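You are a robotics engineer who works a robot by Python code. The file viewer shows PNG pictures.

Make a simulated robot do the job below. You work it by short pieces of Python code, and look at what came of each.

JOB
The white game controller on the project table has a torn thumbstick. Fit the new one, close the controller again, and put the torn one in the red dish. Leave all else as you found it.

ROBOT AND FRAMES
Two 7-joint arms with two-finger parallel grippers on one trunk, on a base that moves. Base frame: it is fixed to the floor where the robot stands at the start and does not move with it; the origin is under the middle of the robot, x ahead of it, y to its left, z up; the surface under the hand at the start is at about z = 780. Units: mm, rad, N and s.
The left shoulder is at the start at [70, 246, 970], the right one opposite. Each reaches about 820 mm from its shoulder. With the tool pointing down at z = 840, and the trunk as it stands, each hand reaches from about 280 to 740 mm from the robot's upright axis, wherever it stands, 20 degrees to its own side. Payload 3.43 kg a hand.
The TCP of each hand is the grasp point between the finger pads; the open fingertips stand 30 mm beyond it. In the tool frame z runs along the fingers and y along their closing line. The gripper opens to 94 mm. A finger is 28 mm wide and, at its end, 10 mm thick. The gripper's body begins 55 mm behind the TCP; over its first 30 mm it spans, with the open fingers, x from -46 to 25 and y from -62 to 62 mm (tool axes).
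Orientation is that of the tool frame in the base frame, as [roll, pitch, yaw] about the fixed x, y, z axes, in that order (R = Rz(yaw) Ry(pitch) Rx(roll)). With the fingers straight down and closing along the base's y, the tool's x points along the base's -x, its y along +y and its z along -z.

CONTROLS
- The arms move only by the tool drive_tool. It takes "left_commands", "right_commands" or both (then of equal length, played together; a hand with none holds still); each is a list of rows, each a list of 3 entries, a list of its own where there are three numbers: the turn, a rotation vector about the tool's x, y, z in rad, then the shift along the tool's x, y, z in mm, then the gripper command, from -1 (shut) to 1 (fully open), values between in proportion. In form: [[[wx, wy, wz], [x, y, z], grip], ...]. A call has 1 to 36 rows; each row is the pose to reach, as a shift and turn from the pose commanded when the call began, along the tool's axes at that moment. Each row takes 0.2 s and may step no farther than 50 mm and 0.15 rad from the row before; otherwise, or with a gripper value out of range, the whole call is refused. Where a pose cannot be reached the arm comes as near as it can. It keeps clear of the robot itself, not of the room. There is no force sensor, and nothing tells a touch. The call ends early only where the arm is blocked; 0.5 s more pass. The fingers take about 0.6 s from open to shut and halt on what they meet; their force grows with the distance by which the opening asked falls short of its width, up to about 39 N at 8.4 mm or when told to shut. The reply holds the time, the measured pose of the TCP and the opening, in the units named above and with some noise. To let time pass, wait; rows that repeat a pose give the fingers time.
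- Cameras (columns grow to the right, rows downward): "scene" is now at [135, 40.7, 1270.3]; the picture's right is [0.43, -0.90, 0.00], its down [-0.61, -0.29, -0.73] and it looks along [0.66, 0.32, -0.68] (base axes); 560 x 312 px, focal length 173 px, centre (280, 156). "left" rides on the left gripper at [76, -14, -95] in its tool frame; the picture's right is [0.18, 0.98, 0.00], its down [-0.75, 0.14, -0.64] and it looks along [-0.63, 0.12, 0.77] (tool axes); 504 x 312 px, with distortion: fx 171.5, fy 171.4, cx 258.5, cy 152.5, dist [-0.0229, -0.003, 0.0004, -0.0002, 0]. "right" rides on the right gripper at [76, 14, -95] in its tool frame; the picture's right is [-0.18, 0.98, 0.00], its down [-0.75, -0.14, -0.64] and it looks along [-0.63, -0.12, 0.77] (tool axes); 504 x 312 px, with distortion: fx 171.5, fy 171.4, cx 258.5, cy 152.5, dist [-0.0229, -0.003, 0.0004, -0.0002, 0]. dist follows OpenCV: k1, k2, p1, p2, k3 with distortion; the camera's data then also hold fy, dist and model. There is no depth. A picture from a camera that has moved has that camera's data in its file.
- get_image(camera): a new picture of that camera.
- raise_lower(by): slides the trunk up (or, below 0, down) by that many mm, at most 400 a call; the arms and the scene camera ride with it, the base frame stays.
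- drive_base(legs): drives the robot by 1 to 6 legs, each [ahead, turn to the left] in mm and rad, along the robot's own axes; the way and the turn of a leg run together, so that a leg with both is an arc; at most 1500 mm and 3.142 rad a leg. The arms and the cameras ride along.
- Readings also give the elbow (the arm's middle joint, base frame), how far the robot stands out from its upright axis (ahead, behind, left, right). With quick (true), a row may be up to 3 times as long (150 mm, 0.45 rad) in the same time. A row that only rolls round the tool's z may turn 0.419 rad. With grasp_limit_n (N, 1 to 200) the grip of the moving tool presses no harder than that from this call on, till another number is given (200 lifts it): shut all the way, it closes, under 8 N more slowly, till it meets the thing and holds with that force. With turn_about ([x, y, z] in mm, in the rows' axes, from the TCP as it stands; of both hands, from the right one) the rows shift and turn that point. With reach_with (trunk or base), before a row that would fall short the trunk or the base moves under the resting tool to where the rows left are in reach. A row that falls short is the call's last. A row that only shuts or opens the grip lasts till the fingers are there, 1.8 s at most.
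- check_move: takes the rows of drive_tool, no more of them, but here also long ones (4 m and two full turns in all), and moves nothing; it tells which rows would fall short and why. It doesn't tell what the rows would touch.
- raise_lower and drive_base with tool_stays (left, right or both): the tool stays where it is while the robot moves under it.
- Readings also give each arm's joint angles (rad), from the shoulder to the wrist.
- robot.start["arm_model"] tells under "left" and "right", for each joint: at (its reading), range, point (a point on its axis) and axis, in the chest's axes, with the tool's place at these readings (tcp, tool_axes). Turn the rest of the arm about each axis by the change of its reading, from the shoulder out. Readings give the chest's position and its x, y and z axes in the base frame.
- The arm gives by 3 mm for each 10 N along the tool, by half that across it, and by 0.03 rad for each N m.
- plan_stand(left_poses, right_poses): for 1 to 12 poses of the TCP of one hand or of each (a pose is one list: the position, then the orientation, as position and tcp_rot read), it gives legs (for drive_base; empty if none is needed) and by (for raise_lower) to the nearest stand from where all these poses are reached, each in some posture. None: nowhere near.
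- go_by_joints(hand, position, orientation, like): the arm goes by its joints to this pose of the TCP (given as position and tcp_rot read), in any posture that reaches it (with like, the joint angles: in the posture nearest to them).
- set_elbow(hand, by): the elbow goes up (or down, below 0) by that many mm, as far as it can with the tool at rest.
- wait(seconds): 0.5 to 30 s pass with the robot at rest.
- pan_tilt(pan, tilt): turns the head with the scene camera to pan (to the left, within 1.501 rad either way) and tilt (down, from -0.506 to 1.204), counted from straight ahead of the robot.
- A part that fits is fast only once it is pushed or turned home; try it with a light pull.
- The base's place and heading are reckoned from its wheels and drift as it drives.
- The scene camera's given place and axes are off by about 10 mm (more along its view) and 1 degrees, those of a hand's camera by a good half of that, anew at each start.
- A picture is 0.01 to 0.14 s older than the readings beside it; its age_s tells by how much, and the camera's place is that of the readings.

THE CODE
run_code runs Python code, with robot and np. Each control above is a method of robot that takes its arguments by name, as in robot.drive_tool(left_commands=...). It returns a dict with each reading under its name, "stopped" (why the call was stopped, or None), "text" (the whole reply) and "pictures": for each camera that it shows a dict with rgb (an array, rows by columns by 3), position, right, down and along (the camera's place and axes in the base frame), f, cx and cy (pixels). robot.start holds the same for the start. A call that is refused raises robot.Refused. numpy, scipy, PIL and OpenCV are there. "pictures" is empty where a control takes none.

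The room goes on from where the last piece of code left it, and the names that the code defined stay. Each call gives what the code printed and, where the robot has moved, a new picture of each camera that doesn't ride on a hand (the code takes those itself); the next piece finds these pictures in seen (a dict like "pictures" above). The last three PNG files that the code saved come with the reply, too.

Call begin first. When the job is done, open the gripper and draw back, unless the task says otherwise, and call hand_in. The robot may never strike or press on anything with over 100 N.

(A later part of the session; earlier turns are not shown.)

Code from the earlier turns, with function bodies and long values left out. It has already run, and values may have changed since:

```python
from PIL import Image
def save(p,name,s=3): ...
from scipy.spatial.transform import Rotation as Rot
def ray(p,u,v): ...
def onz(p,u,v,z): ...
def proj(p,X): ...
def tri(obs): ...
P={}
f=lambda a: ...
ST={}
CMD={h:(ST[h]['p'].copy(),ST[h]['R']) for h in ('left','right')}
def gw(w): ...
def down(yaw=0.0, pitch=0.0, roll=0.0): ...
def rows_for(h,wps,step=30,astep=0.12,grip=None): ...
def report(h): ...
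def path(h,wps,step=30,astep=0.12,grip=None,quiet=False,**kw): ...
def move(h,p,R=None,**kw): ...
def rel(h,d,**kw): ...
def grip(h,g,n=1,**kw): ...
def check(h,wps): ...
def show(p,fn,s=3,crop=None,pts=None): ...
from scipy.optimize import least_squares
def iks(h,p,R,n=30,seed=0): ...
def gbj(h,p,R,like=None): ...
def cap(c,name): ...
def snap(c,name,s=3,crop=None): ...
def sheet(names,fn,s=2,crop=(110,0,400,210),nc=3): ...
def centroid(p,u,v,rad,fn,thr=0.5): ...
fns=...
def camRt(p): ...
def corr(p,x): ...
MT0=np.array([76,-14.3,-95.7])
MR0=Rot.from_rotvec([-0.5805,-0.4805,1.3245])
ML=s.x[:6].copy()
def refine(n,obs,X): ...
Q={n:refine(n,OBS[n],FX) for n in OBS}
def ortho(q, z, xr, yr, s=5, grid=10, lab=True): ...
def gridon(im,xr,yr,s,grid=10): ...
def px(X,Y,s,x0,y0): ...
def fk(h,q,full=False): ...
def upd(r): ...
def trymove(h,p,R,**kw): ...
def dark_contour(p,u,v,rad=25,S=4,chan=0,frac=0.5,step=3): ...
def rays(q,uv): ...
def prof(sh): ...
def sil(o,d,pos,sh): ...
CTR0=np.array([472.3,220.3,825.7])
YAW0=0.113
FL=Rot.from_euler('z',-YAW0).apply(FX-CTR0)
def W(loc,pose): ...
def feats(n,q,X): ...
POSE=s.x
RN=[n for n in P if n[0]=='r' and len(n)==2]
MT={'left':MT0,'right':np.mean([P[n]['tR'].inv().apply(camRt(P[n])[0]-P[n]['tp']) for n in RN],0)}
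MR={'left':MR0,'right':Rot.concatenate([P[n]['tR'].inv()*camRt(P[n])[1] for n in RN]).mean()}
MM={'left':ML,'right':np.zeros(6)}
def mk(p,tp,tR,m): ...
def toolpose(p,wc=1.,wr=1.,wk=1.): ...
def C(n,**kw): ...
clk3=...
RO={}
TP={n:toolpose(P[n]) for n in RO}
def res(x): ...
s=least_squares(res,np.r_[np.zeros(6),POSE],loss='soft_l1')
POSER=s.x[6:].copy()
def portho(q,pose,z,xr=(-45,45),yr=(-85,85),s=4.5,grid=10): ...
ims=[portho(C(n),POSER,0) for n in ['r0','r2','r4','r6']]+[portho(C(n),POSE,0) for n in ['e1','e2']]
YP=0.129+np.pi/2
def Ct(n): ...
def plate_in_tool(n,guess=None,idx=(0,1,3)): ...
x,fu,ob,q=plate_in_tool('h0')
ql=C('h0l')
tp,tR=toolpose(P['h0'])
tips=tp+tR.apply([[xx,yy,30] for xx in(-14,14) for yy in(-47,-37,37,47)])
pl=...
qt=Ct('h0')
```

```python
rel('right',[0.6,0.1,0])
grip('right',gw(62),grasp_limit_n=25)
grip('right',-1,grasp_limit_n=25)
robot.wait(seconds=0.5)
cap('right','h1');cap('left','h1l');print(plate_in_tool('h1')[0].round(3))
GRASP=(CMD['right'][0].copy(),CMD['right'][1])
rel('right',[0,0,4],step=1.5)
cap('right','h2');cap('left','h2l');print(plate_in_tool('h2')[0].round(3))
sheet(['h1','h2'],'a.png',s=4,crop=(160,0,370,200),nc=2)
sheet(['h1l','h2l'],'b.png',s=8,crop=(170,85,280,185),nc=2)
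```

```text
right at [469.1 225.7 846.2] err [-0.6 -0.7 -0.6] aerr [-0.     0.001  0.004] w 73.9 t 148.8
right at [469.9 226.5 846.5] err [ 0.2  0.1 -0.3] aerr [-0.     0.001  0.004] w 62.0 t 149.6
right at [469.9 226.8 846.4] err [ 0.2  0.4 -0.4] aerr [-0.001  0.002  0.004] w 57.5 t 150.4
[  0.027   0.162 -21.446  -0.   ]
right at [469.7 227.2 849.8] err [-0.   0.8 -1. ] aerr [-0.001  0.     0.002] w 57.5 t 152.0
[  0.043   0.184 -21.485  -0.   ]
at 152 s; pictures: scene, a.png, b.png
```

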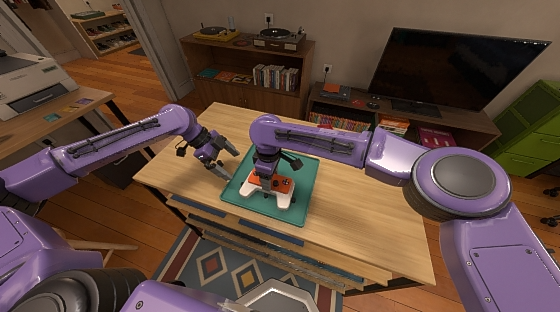

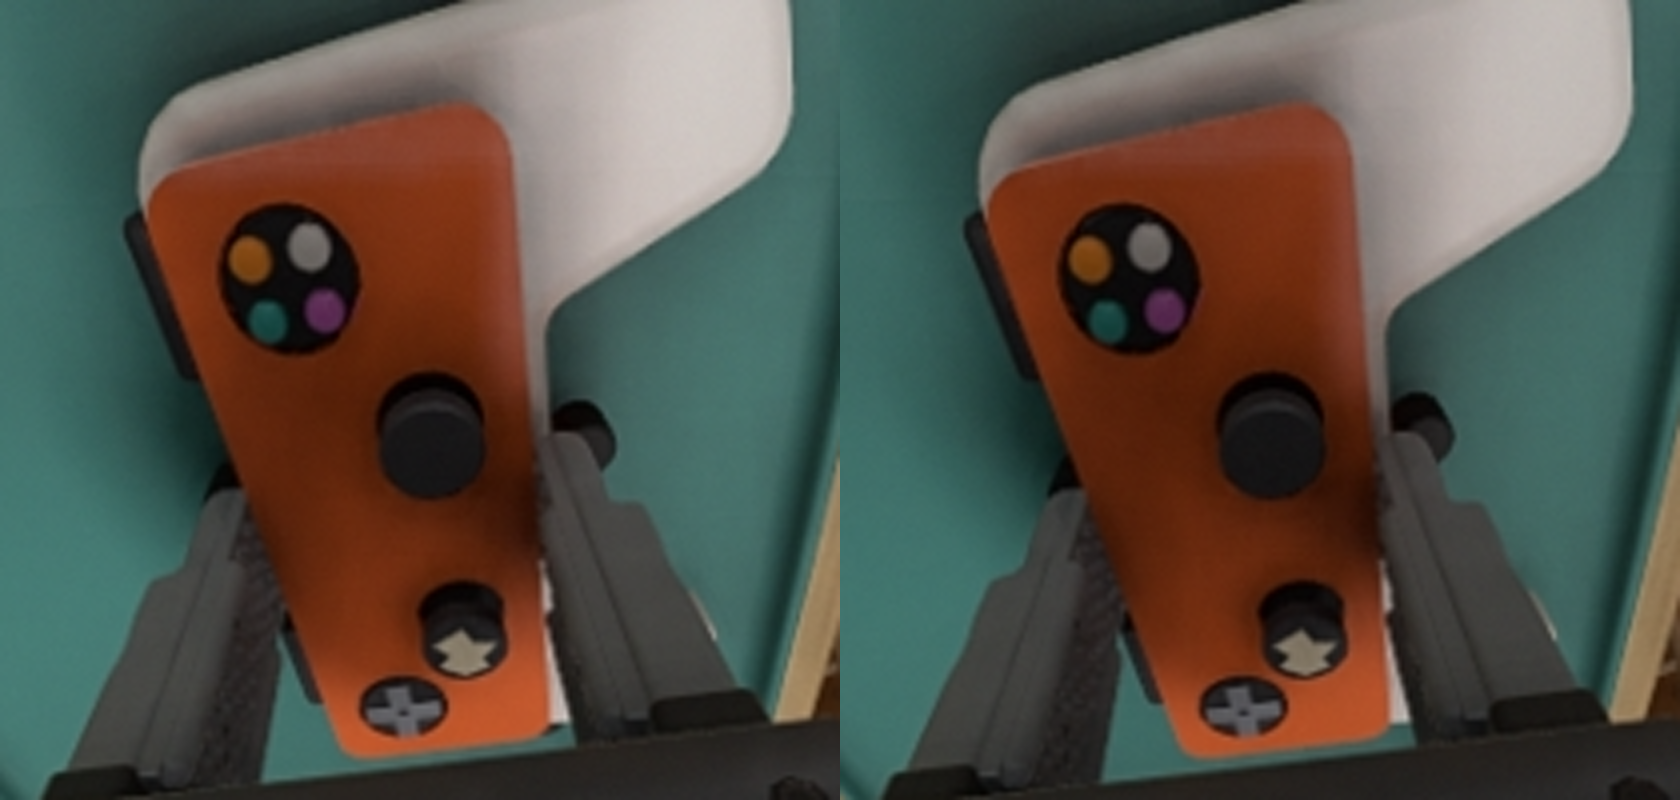

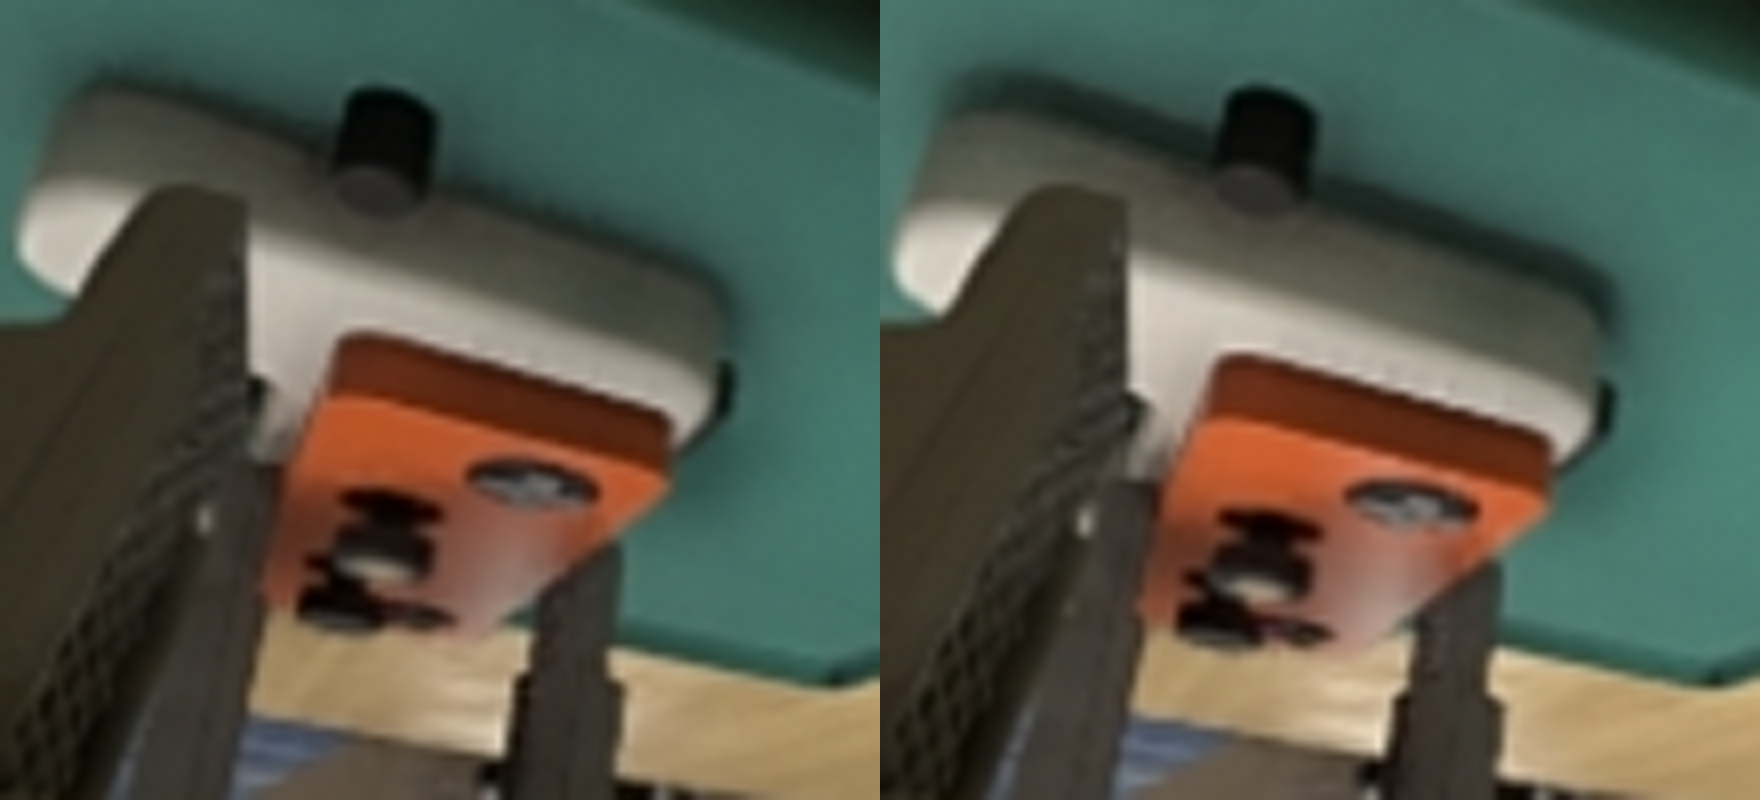

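```python
move('right',GRASP[0],GRASP[1],step=1.5)
cap('right','h3');cap('left','h3l')
P0=np.r_[CTR0,YAW0]
ims=[portho(Q[n],P0,-10.3,(-110,50),(-100,100),4) for n in ['c0','c2','d1','d3']]
Image.fromarray(np.vstack([np.hstack(ims[i:i+2]) for i in (0,2)])).save('o.png')
sheet(['h1l','h3l'],'b.png',s=8,crop=(170,85,280,185),nc=2)
```

```text
right at [470.5 226.5 847.5] err [0.8 0.1 0.7] aerr [-0.001  0.     0.004] w 57.5 t 153.0
at 153 s; pictures: scene, o.png, b.png
```

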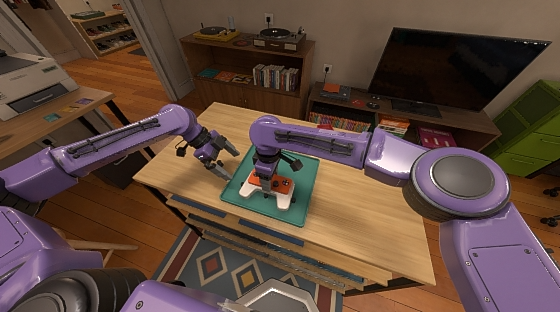

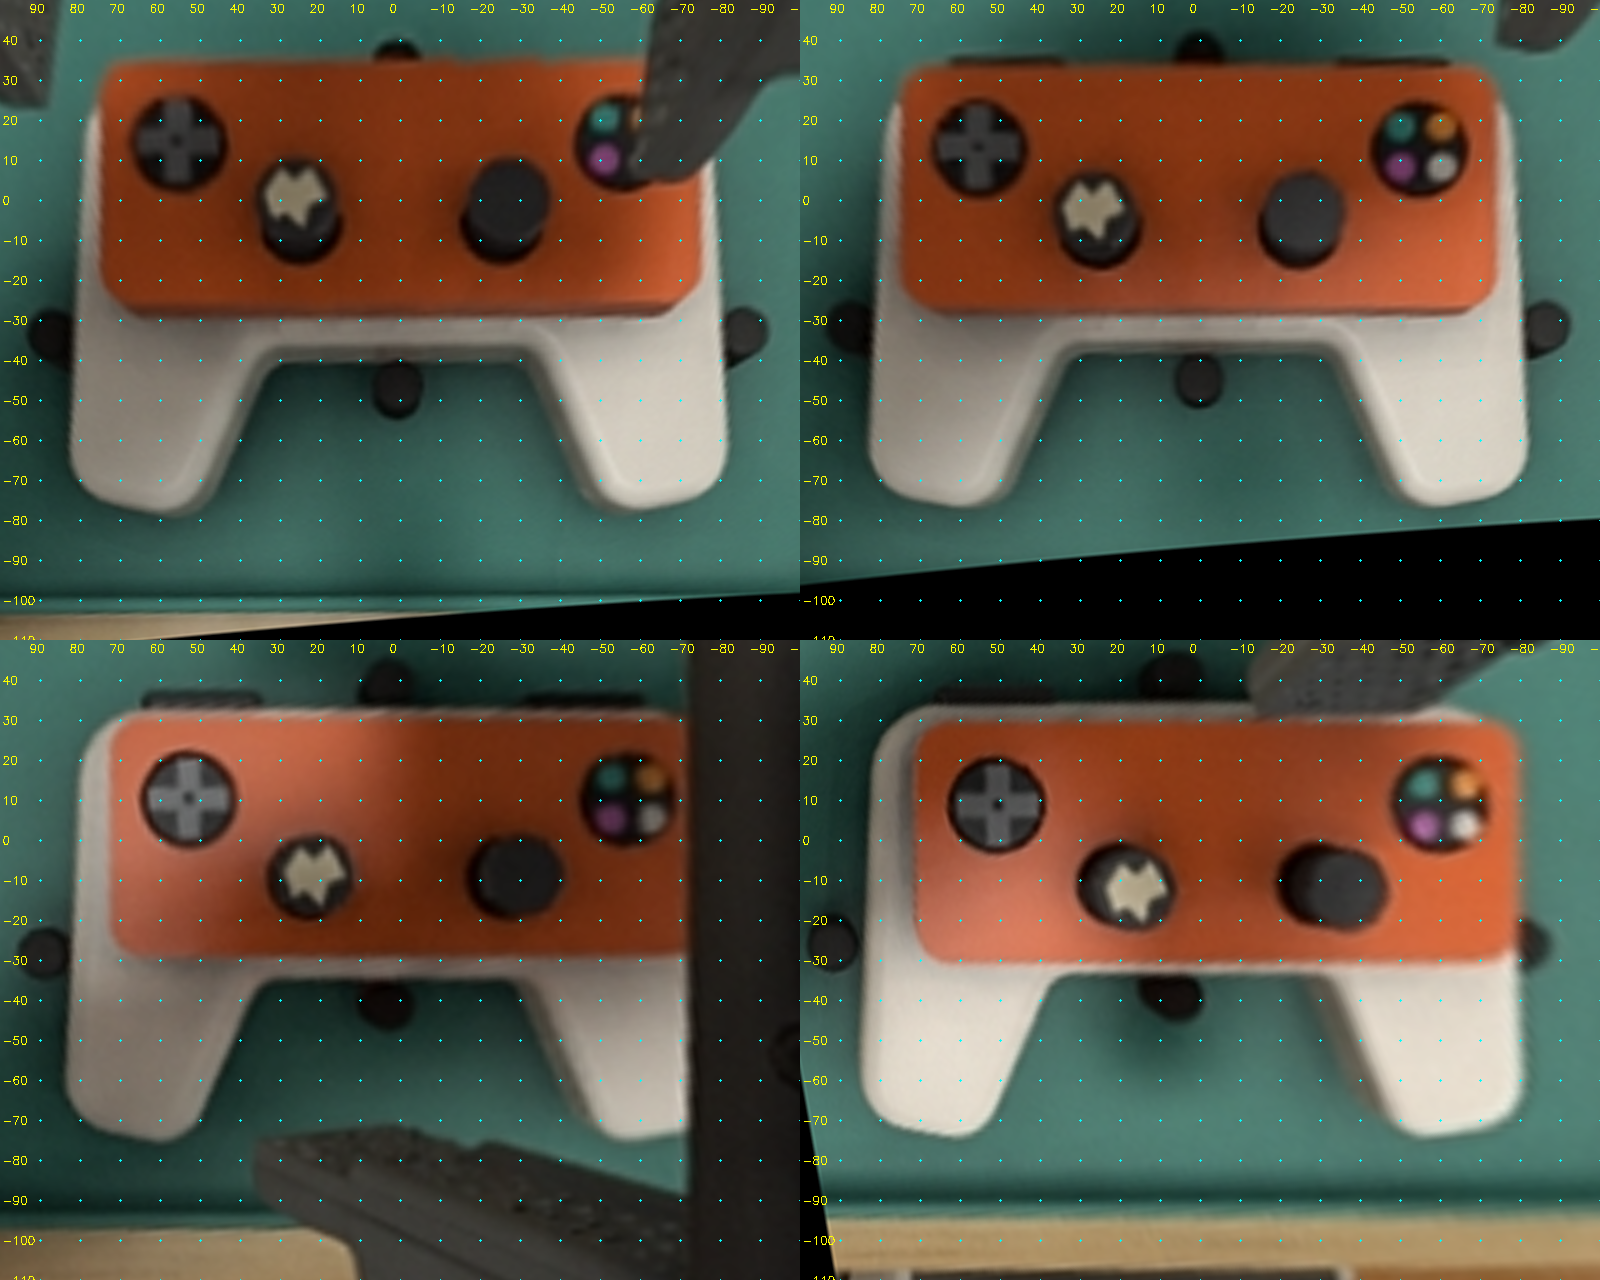

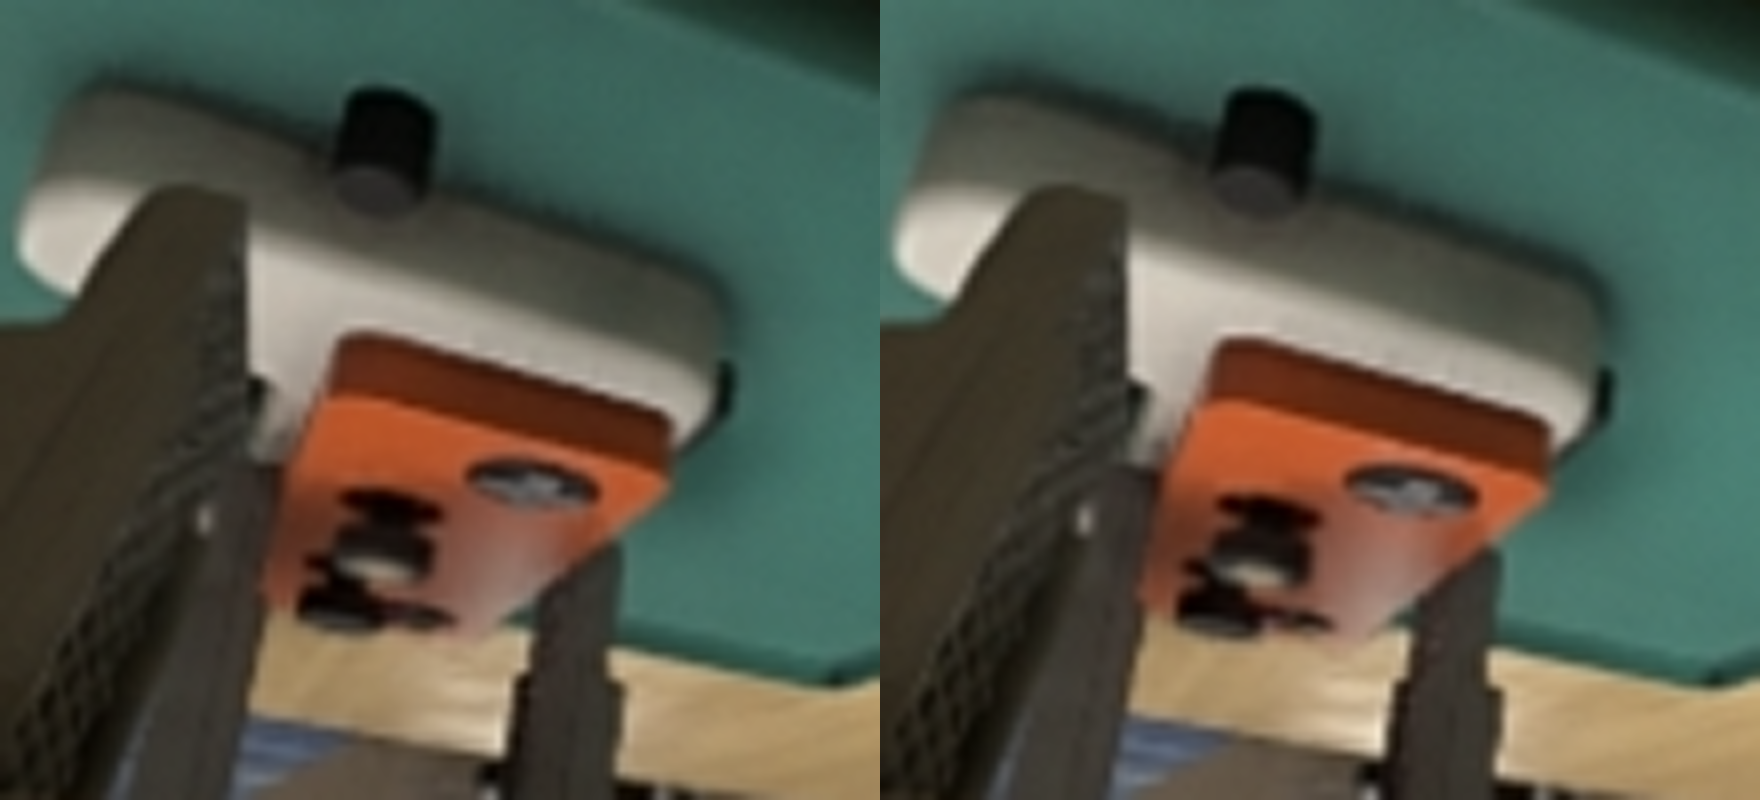

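```python
rel('right',[0,0,-0.9])
GRASP=(CMD['right'][0].copy(),CMD['right'][1])
PO=np.array([469.1,226.1,824.7,0.128])
RH=down(PO[3]-np.pi/2,0.78)
contact=W([-44.5,53,-10.3],PO);HP=contact-RH.apply([14,0,30]);print(contact,HP)
grip('left',-1,grasp_limit_n=15)
check('left',[(HP+[0,25,30],RH),(HP+[0,0,12],RH),(HP+[0,0,-7],RH)])
trymove('left',HP+[0,25,30],RH)
trymove('left',HP+[0,0,10],RH,step=12)
print(ST['left']['q'])
snap('left','k0l',s=5,crop=(130,20,400,210));snap('right','k0',s=6,crop=(200,60,400,210));snap('scene','k0s',s=6,crop=(160,110,330,230))
```

```text
right at [470.5 226.4 847.3] err [0.8 0.  1.4] aerr [-0.001  0.     0.002] w 57.5 t 153.2
[418.19855622 272.98595761 814.4       ] [416.77581279 284.04037055 845.57331801]
left at [449.9 375.3 865. ] err [-0.1  0.3  0. ] aerr [-0.003  0.001  0.   ] w 0.0 t 158.2
every row is in reach
left at [418.9 310.6 875.2] err [ 2.1  1.6 -0.4] aerr [ 0.002 -0.001  0.004] w 0.0 t 159.2
left at [417.1 285.6 855.3] err [ 0.3  1.6 -0.3] aerr [-0.002 -0.001 -0.005] w 0.0 t 160.4
[1.703, 1.478, 1.269, 2.119, -0.581, -1.223, -0.883]
at 160 s; pictures: scene, k0l.png, k0.png, k0s.png
```

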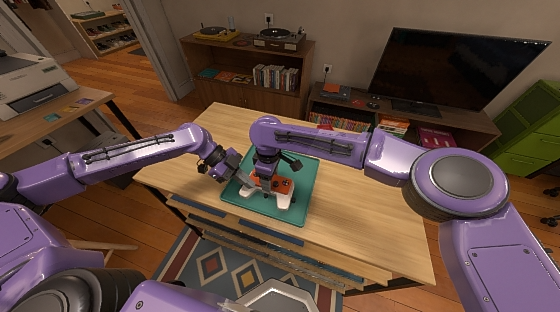

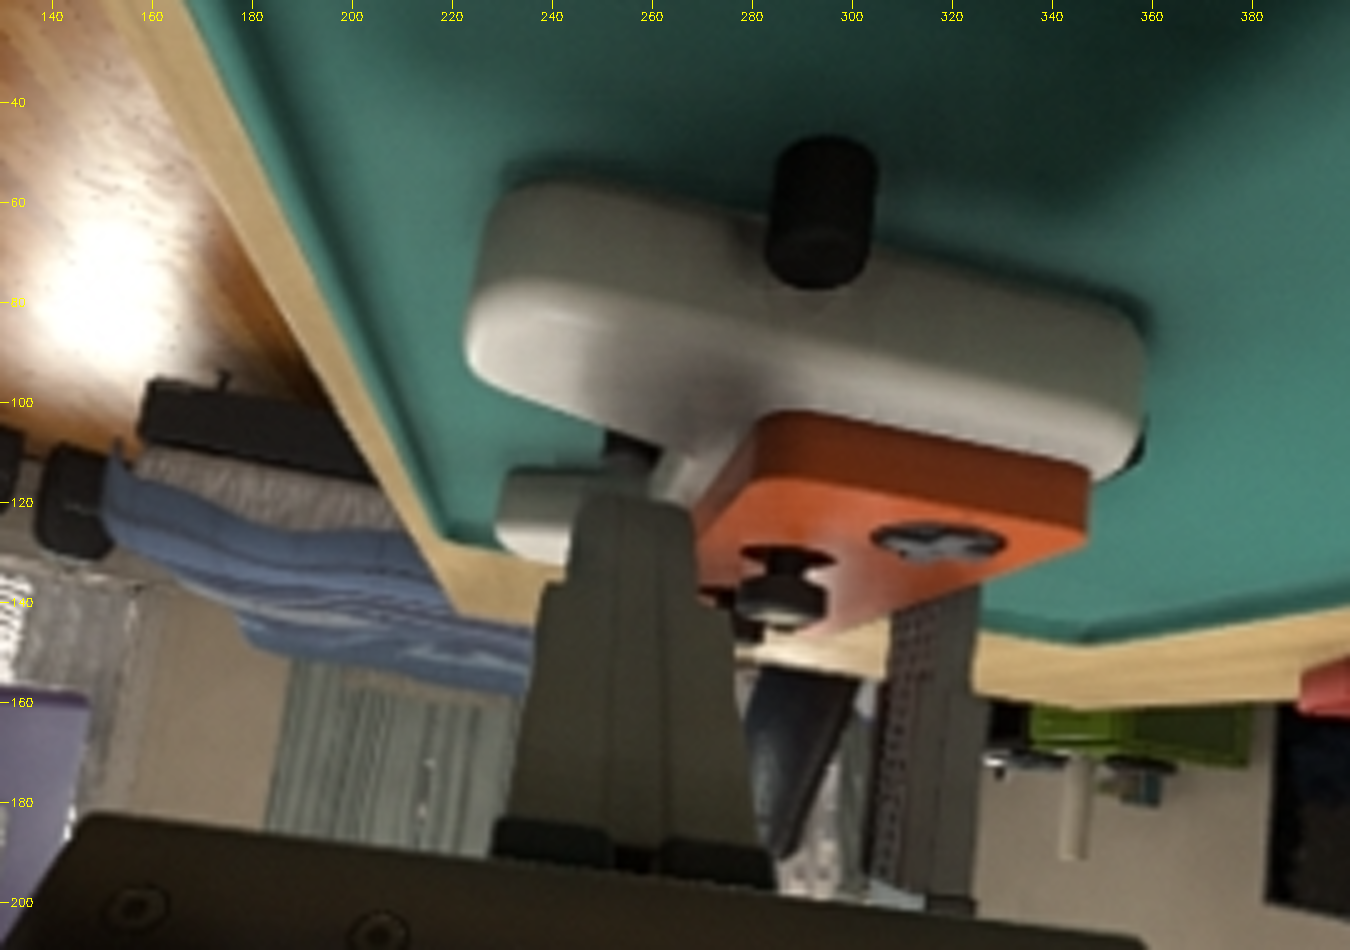

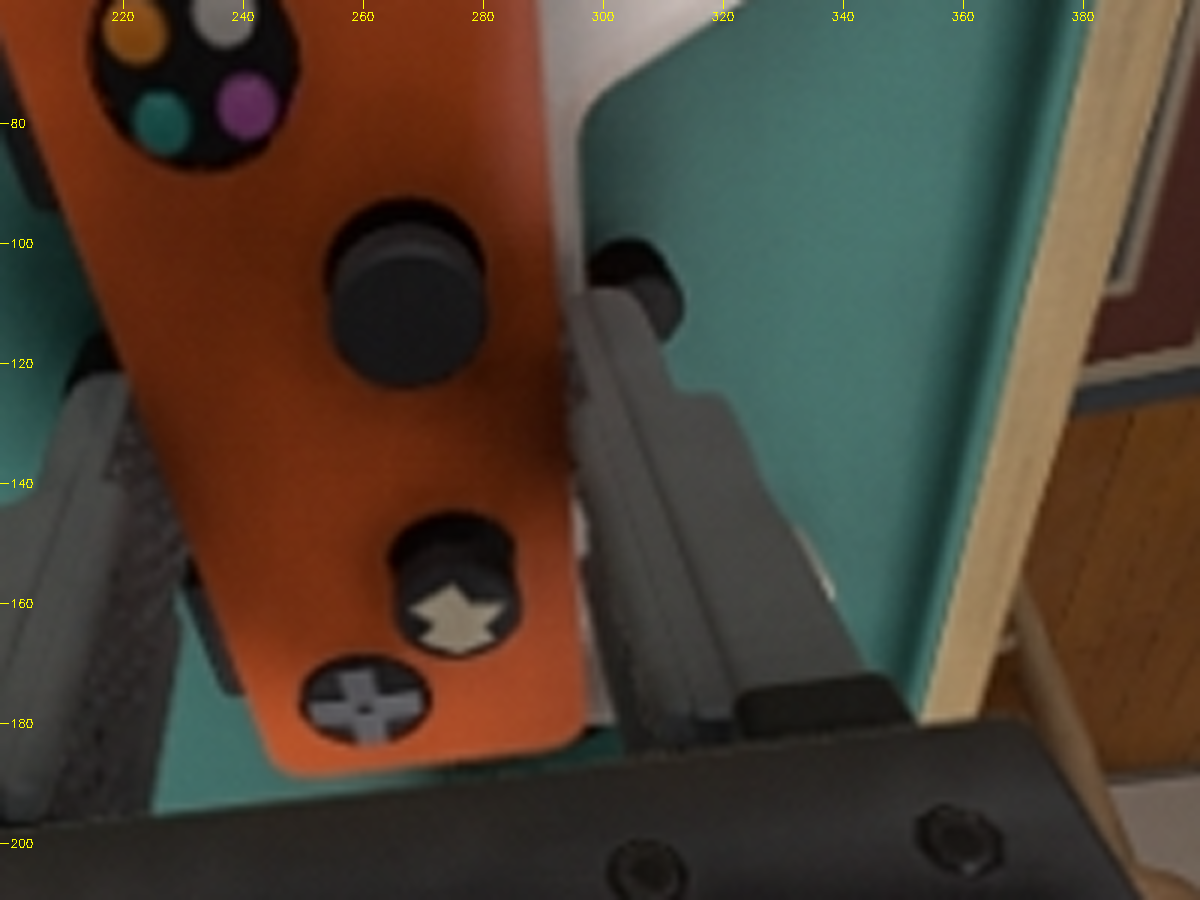

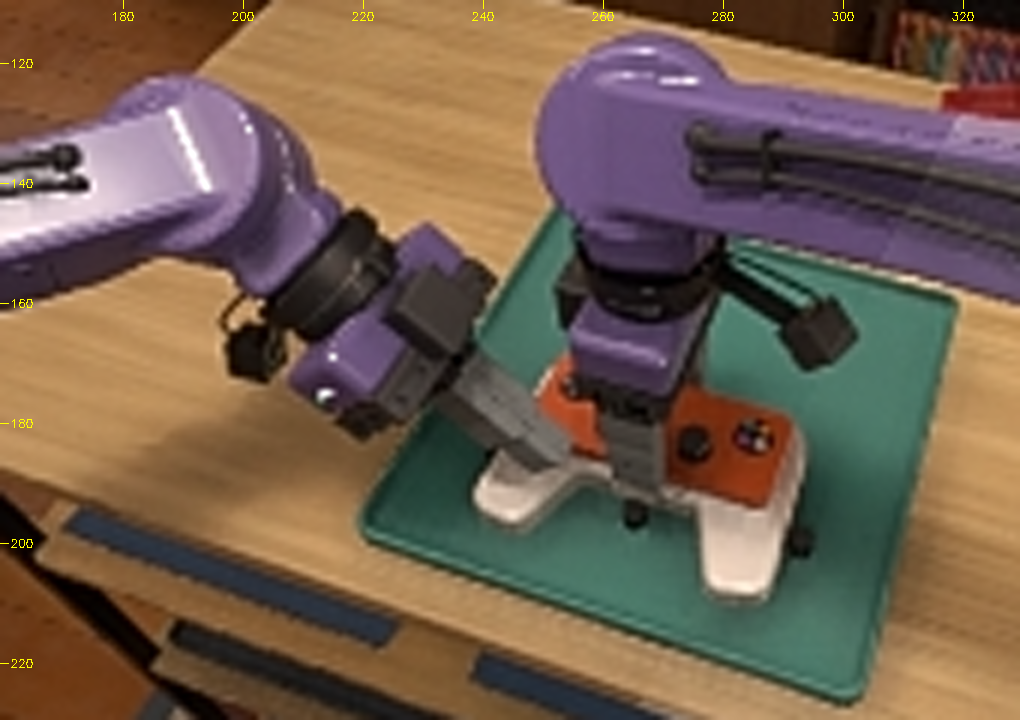

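```python
contact=W([-47.5,55,-10.3],PO);HP=contact-RH.apply([14,0,30])
move('left',HP+[0,0,8],RH)
move('left',HP+[0,0,1],RH,step=3);cap('left','k1')
move('left',HP+[0.1,-0.7,-3],RH,step=2);cap('left','k2')
move('left',HP+[0.2,-1.4,-6.5],RH,step=2);cap('left','k3')
for n in('k1','k2','k3'): print(toolpose(P[n],1,1,0)[0]-HP)
sheet(['k1','k2','k3'],'b.png',s=4,crop=(215,40,365,170),nc=3)
```

```text
left at [413.6 286.1 853.7] err [0.1 0.5 0.1] aerr [-0.002 -0.001 -0.005] w 0.0 t 161.2
left at [413.3 286.6 846. ] err [-0.2  1.  -0.6] aerr [-0.002 -0.001 -0.003] w 0.0 t 162.3
left at [411.8 285.3 842.9] err [-1.8  0.4  0.3] aerr [-0.002 -0.001 -0.003] w 0.0 t 163.4
left at [412.  285.2 842.7] err [-1.7  1.   3.6] aerr [-0.004 -0.002 -0.006] w 0.0 t 164.2
[0.11771089 0.91909892 0.90292622]
[-0.89780191 -0.9636283  -1.91723179]
[-1.42543668 -1.04861023 -2.56985469]
at 164 s; pictures: scene, b.png
```

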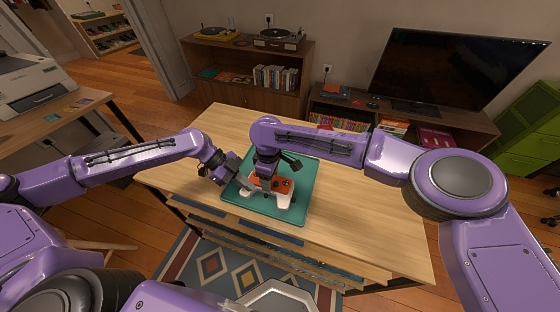

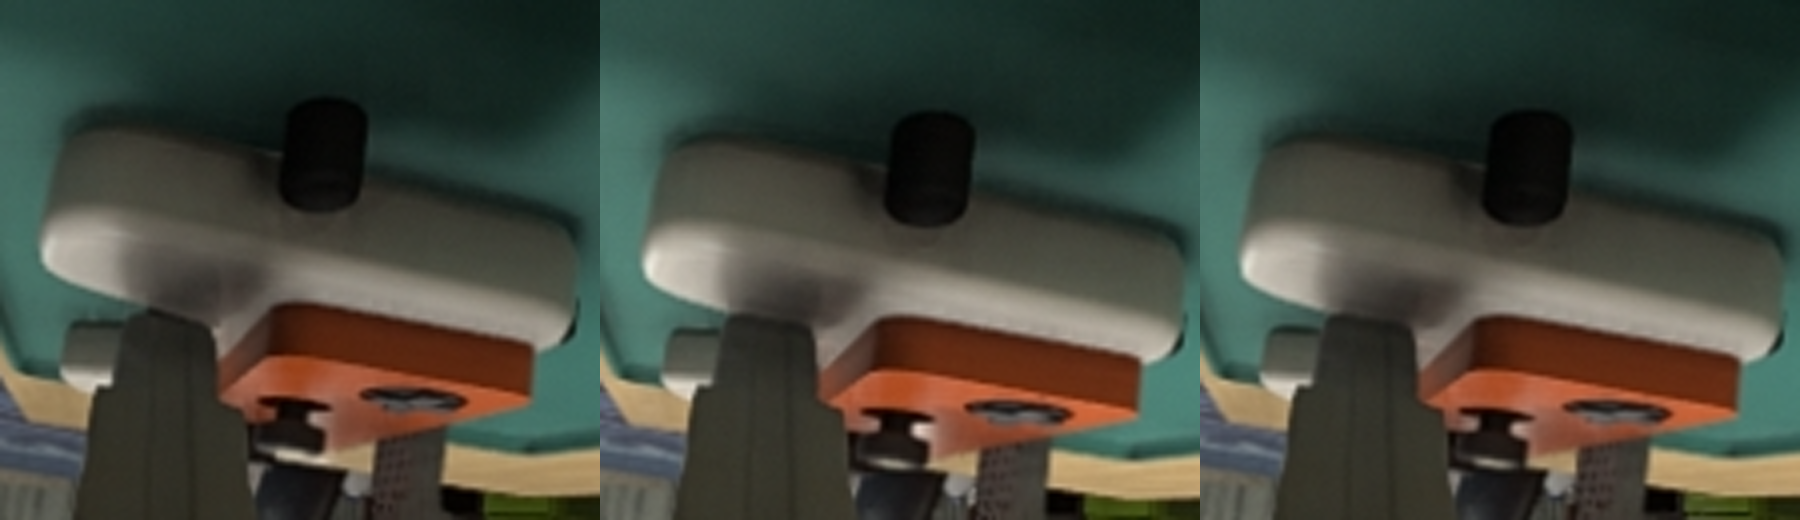

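```python
move('left',HP+[0.2,-1.9,-8.3],RH,step=2)
grip('right',-1,grasp_limit_n=35)
cap('left','m0');cap('right','m0r')
for i in (1,2):
    move('right',GRASP[0]+[0,0,2.5*i],GRASP[1],step=1.3);cap('left','m%d'%i);cap('right','m%dr'%i)
    print(plate_in_tool('m%dr'%i)[0].round(3))
sheet(['m0','m1','m2'],'b.png',s=4,crop=(215,40,365,170),nc=3)
sheet(['m0r','m1r','m2r'],'a.png',s=3,crop=(170,0,370,200),nc=3)
```

```text
left at [412.  285.3 842.7] err [-1.7  1.6  5.4] aerr [-0.005 -0.003 -0.007] w 0.0 t 164.5
right at [470.3 226.  845.4] err [ 0.6 -0.4 -0.5] aerr [-0.     0.002 -0.   ] w 57.6 t 165.0
right at [470.  225.7 849. ] err [ 0.3 -0.7  0.6] aerr [ 0.002  0.003 -0.   ] w 57.6 t 166.5
[-2.2300e-01  7.9600e-01 -2.4743e+01 -4.0000e-03]
right at [468.2 226.2 851.6] err [-1.5 -0.2  0.7] aerr [ 0.    -0.001  0.002] w 57.6 t 167.1
[ 8.3000e-02  6.9300e-01 -2.5352e+01 -2.0000e-03]
at 167 s; pictures: scene, b.png, a.png
```

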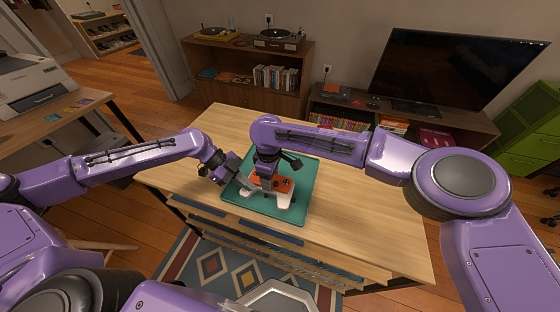

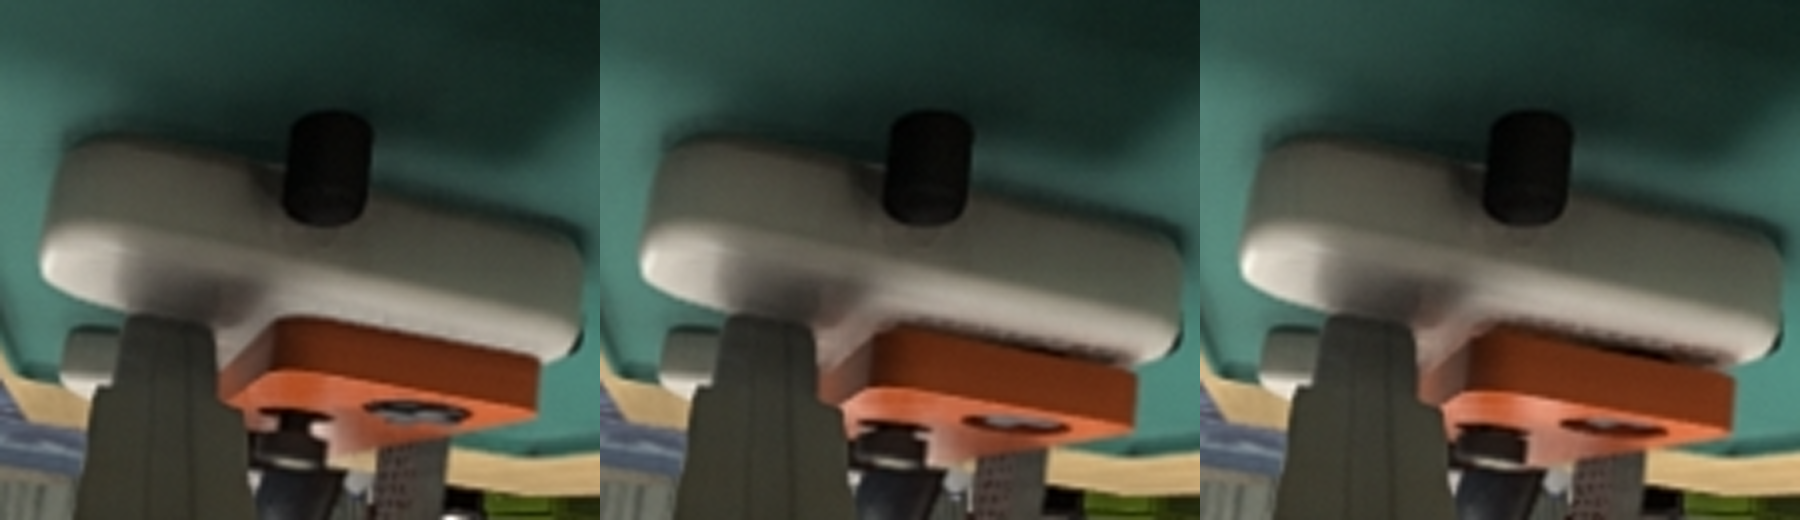

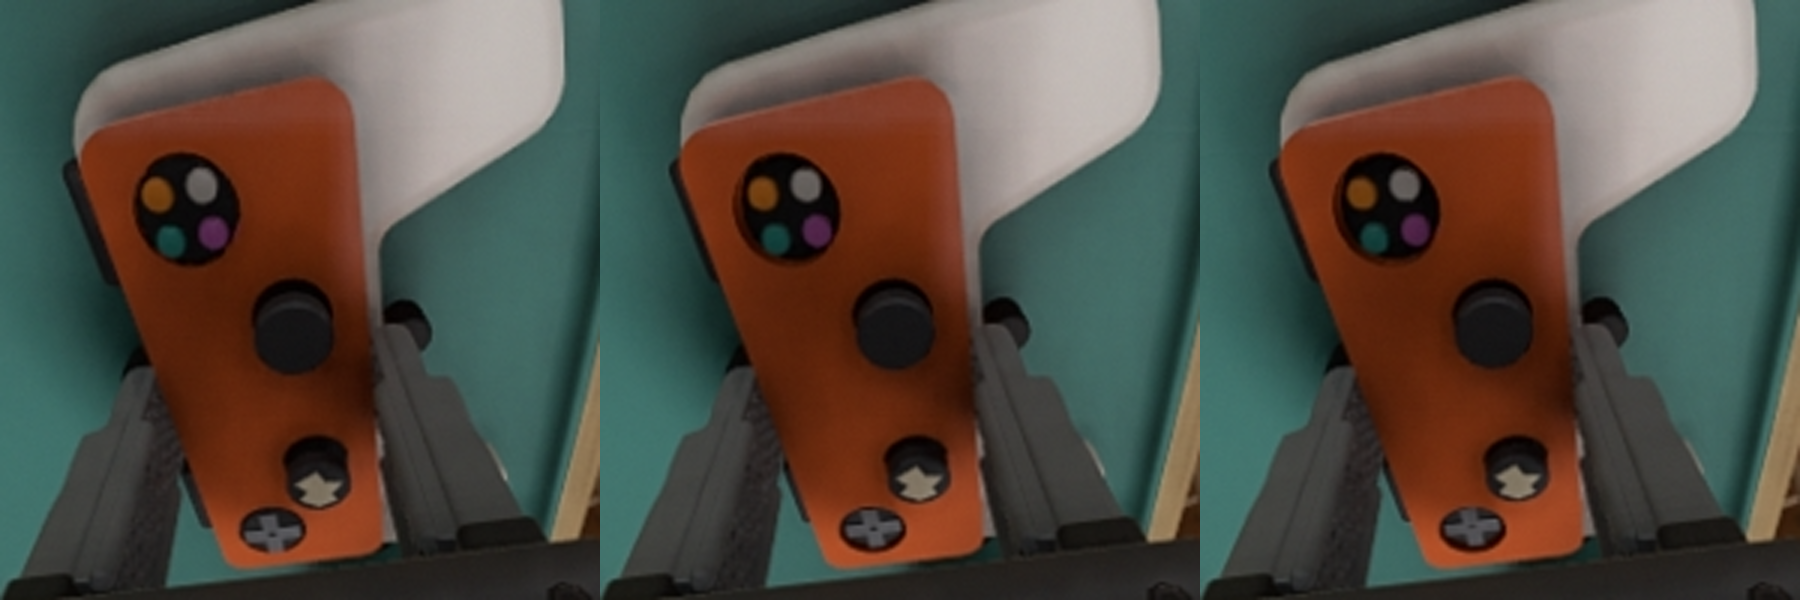

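```python
for i,dz in zip((3,4,5),(8,11,15)):
    move('right',GRASP[0]+[0,0.3,dz],GRASP[1],step=1.3);cap('left','m%d'%i);cap('right','m%dr'%i)
sheet(['m3','m4','m5'],'b.png',s=4,crop=(215,40,365,170),nc=3)
sheet(['m3r','m4r','m5r'],'a.png',s=3,crop=(170,0,370,200),nc=3)
```

```text
right at [469.8 224.6 853.1] err [ 0.1 -2.1 -0.8] aerr [-0.     0.002 -0.   ] w 57.6 t 167.8
right at [469.5 226.4 856.9] err [-0.2 -0.3  0. ] aerr [-0.     0.002 -0.   ] w 57.6 t 168.9
right at [470.  225.4 860.6] err [ 0.3 -1.3 -0.3] aerr [ 0.    -0.001  0.002] w 57.6 t 170.0
at 170 s; pictures: scene, b.png, a.png
```

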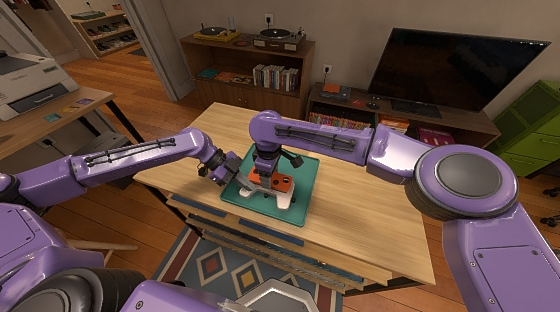

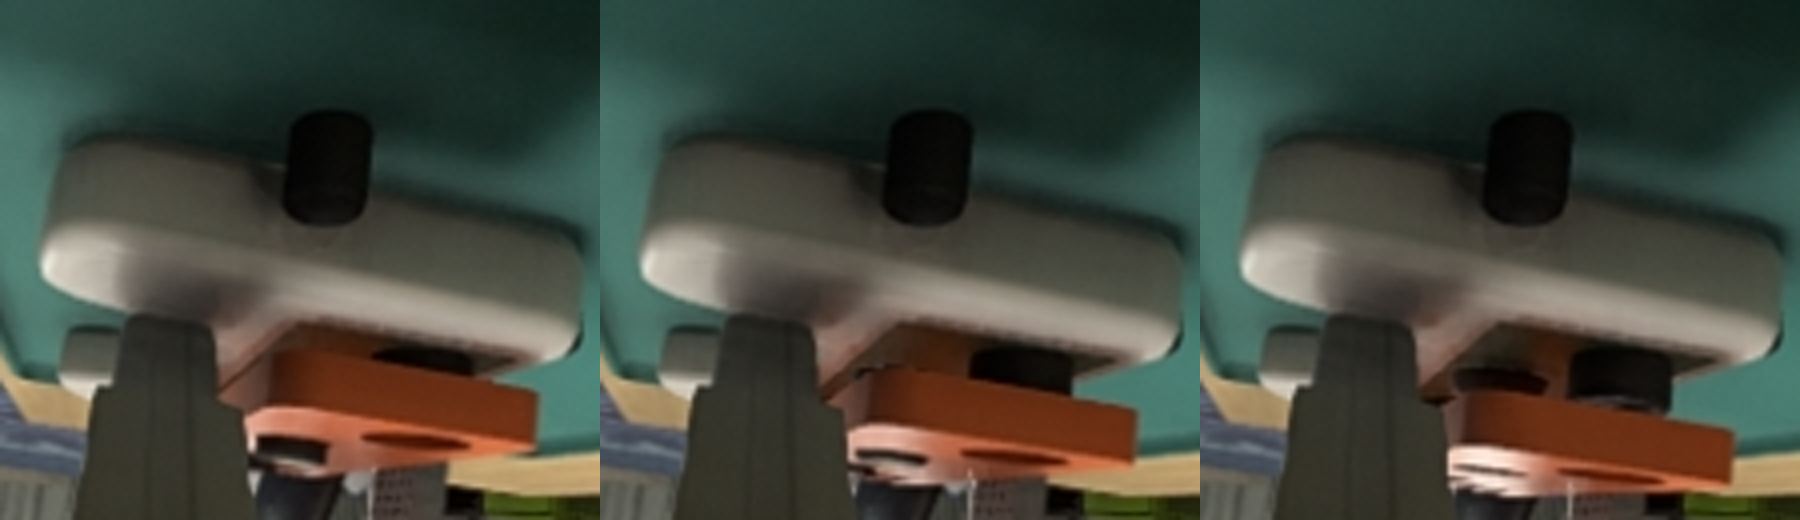

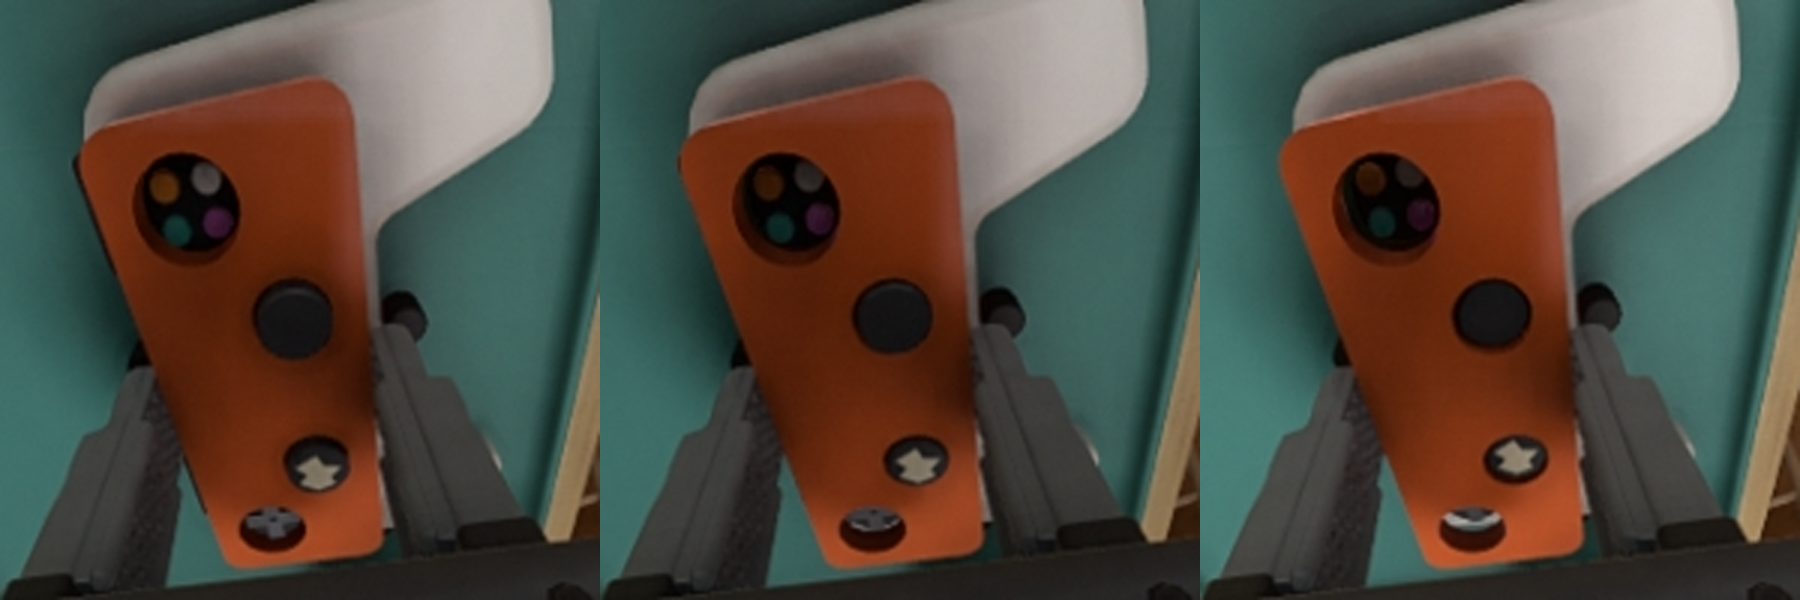

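```python
for i,dz in zip((6,7,8),(20,26,34)):
    move('right',GRASP[0]+[0,0.3,dz],GRASP[1],step=1.7);cap('left','m%d'%i);cap('right','m%dr'%i)
sheet(['m6','m7','m8'],'b.png',s=4,crop=(215,40,365,190),nc=3)
sheet(['m6r','m7r','m8r'],'a.png',s=3,crop=(170,0,370,200),nc=3)
move('left',HP+[0,0,4],RH,step=3)
move('left',HP+[-5,45,35],RH,step=15)
```

```text
right at [469.8 225.5 865.6] err [ 0.1 -1.2 -0.3] aerr [ 0.    -0.001  0.002] w 57.6 t 171.2
right at [470.  227.1 872.4] err [0.3 0.4 0.5] aerr [ 0.002  0.002 -0.   ] w 57.6 t 172.3
right at [467.7 226.7 879.4] err [-2.  -0.  -0.5] aerr [ 0.    -0.001  0.002] w 57.6 t 173.6
left at [413.3 285.4 849.6] err [-0.2 -0.2  0. ] aerr [-0.002 -0.002 -0.003] w 0.0 t 174.9
left at [407.2 332.  879.8] err [-1.3  1.4 -0.8] aerr [-0.002 -0.003 -0.004] w 0.0 t 176.1
at 176 s; pictures: scene, b.png, a.png
```

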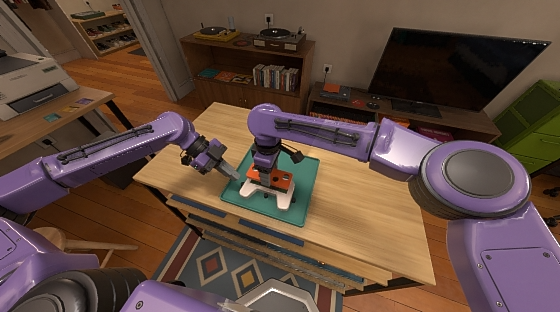

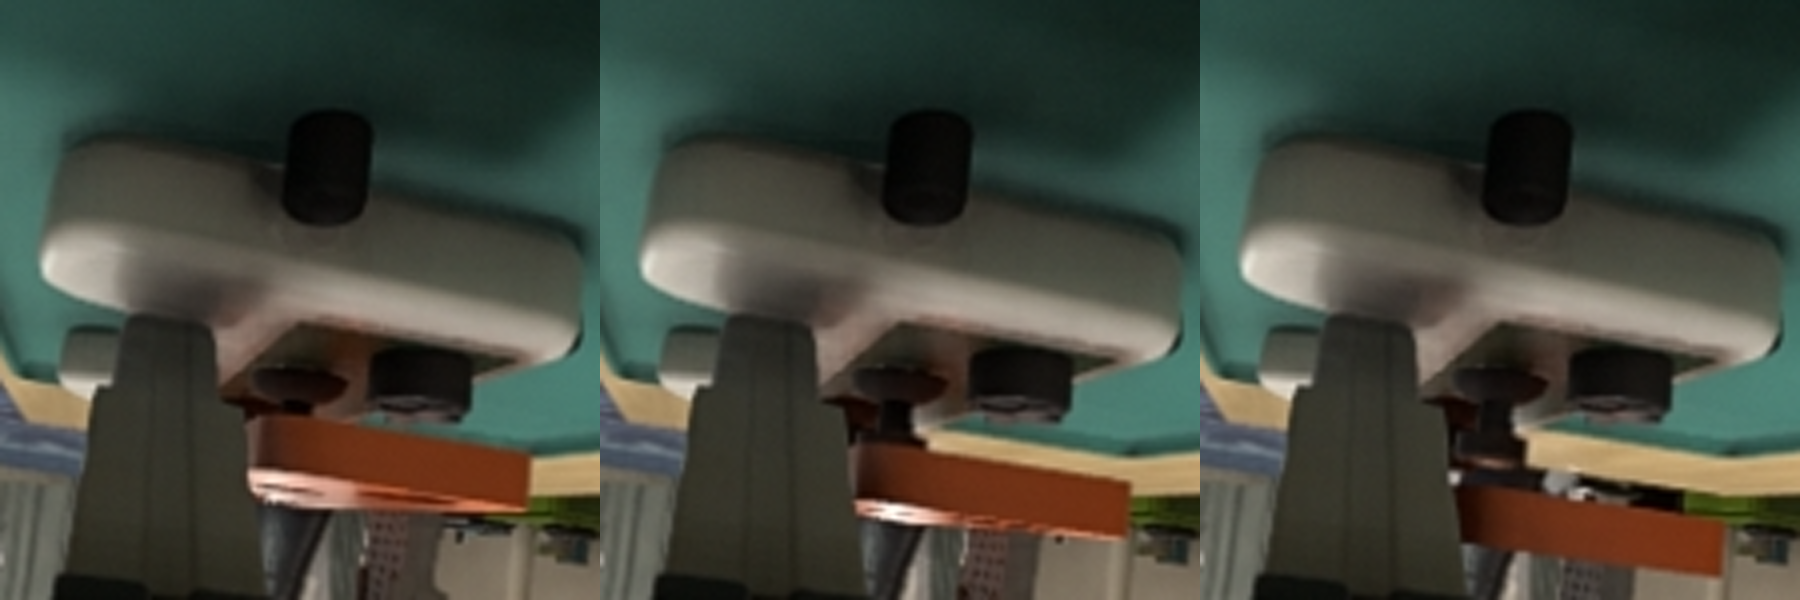

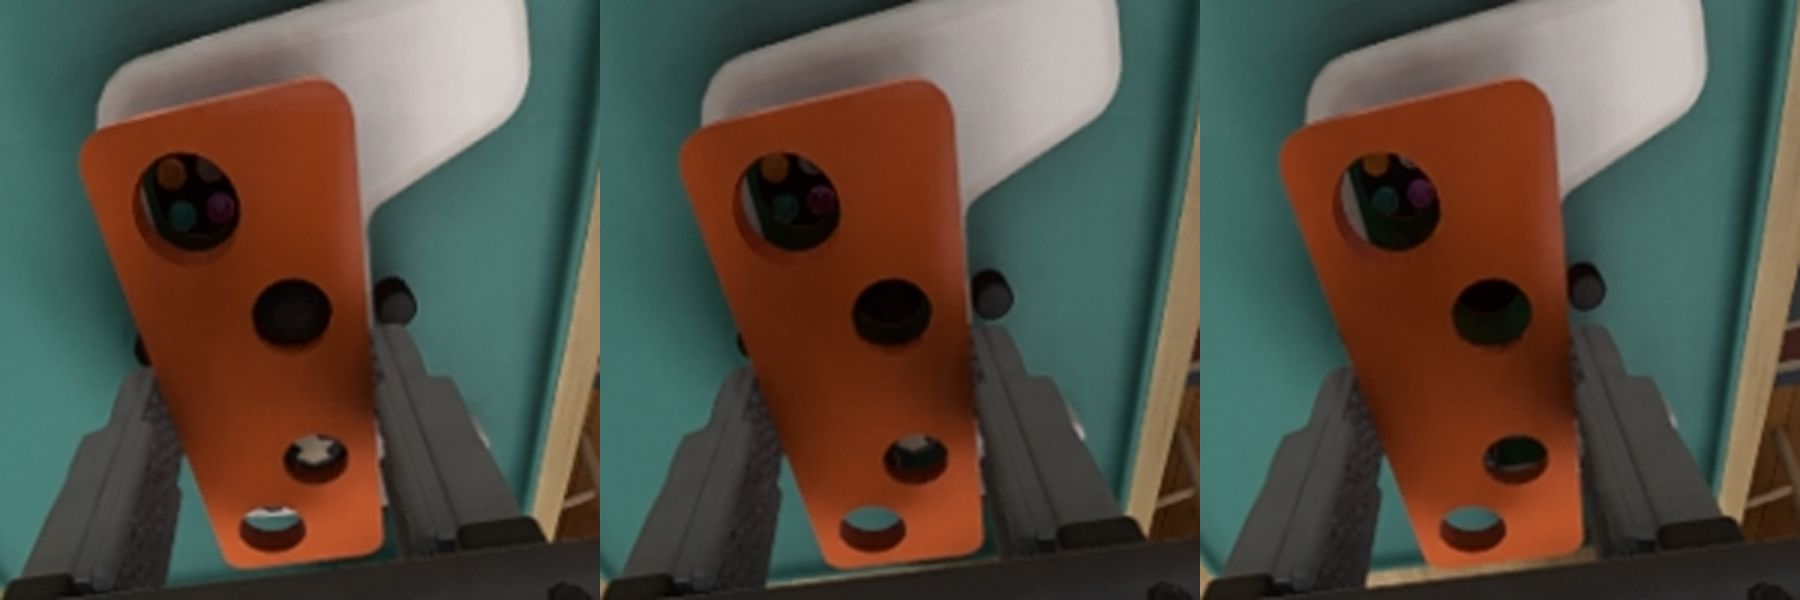

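```python
path('right',[(GRASP[0]+[0,0,60],GRASP[1]),([520,-50,906],GRASP[1]),([520,-50,830],GRASP[1])],step=25)
print(ST['right']['q'])
cap('right','s0')
move('right',[520,-50,816],step=5);cap('right','s1')
move('right',[520,-50,813.3],step=1.5);cap('right','s2')
sheet(['s0','s1','s2'],'a.png',s=3,crop=(170,0,370,200),nc=3)
```

```text
right at [520.7 -49.4 830.3] err [0.7 0.6 0.3] aerr [-0.     0.002 -0.   ] w 57.6 t 180.6
[1.906, 0.682, 1.134, 1.941, -0.955, -1.518, 0.077]
right at [521.  -50.3 816.9] err [ 1.  -0.3  0.9] aerr [-0.     0.003 -0.   ] w 57.6 t 181.6
right at [519.6 -50.3 813.3] err [-0.4 -0.3  0. ] aerr [-0.     0.003 -0.   ] w 57.6 t 182.5
at 182 s; pictures: scene, a.png
```

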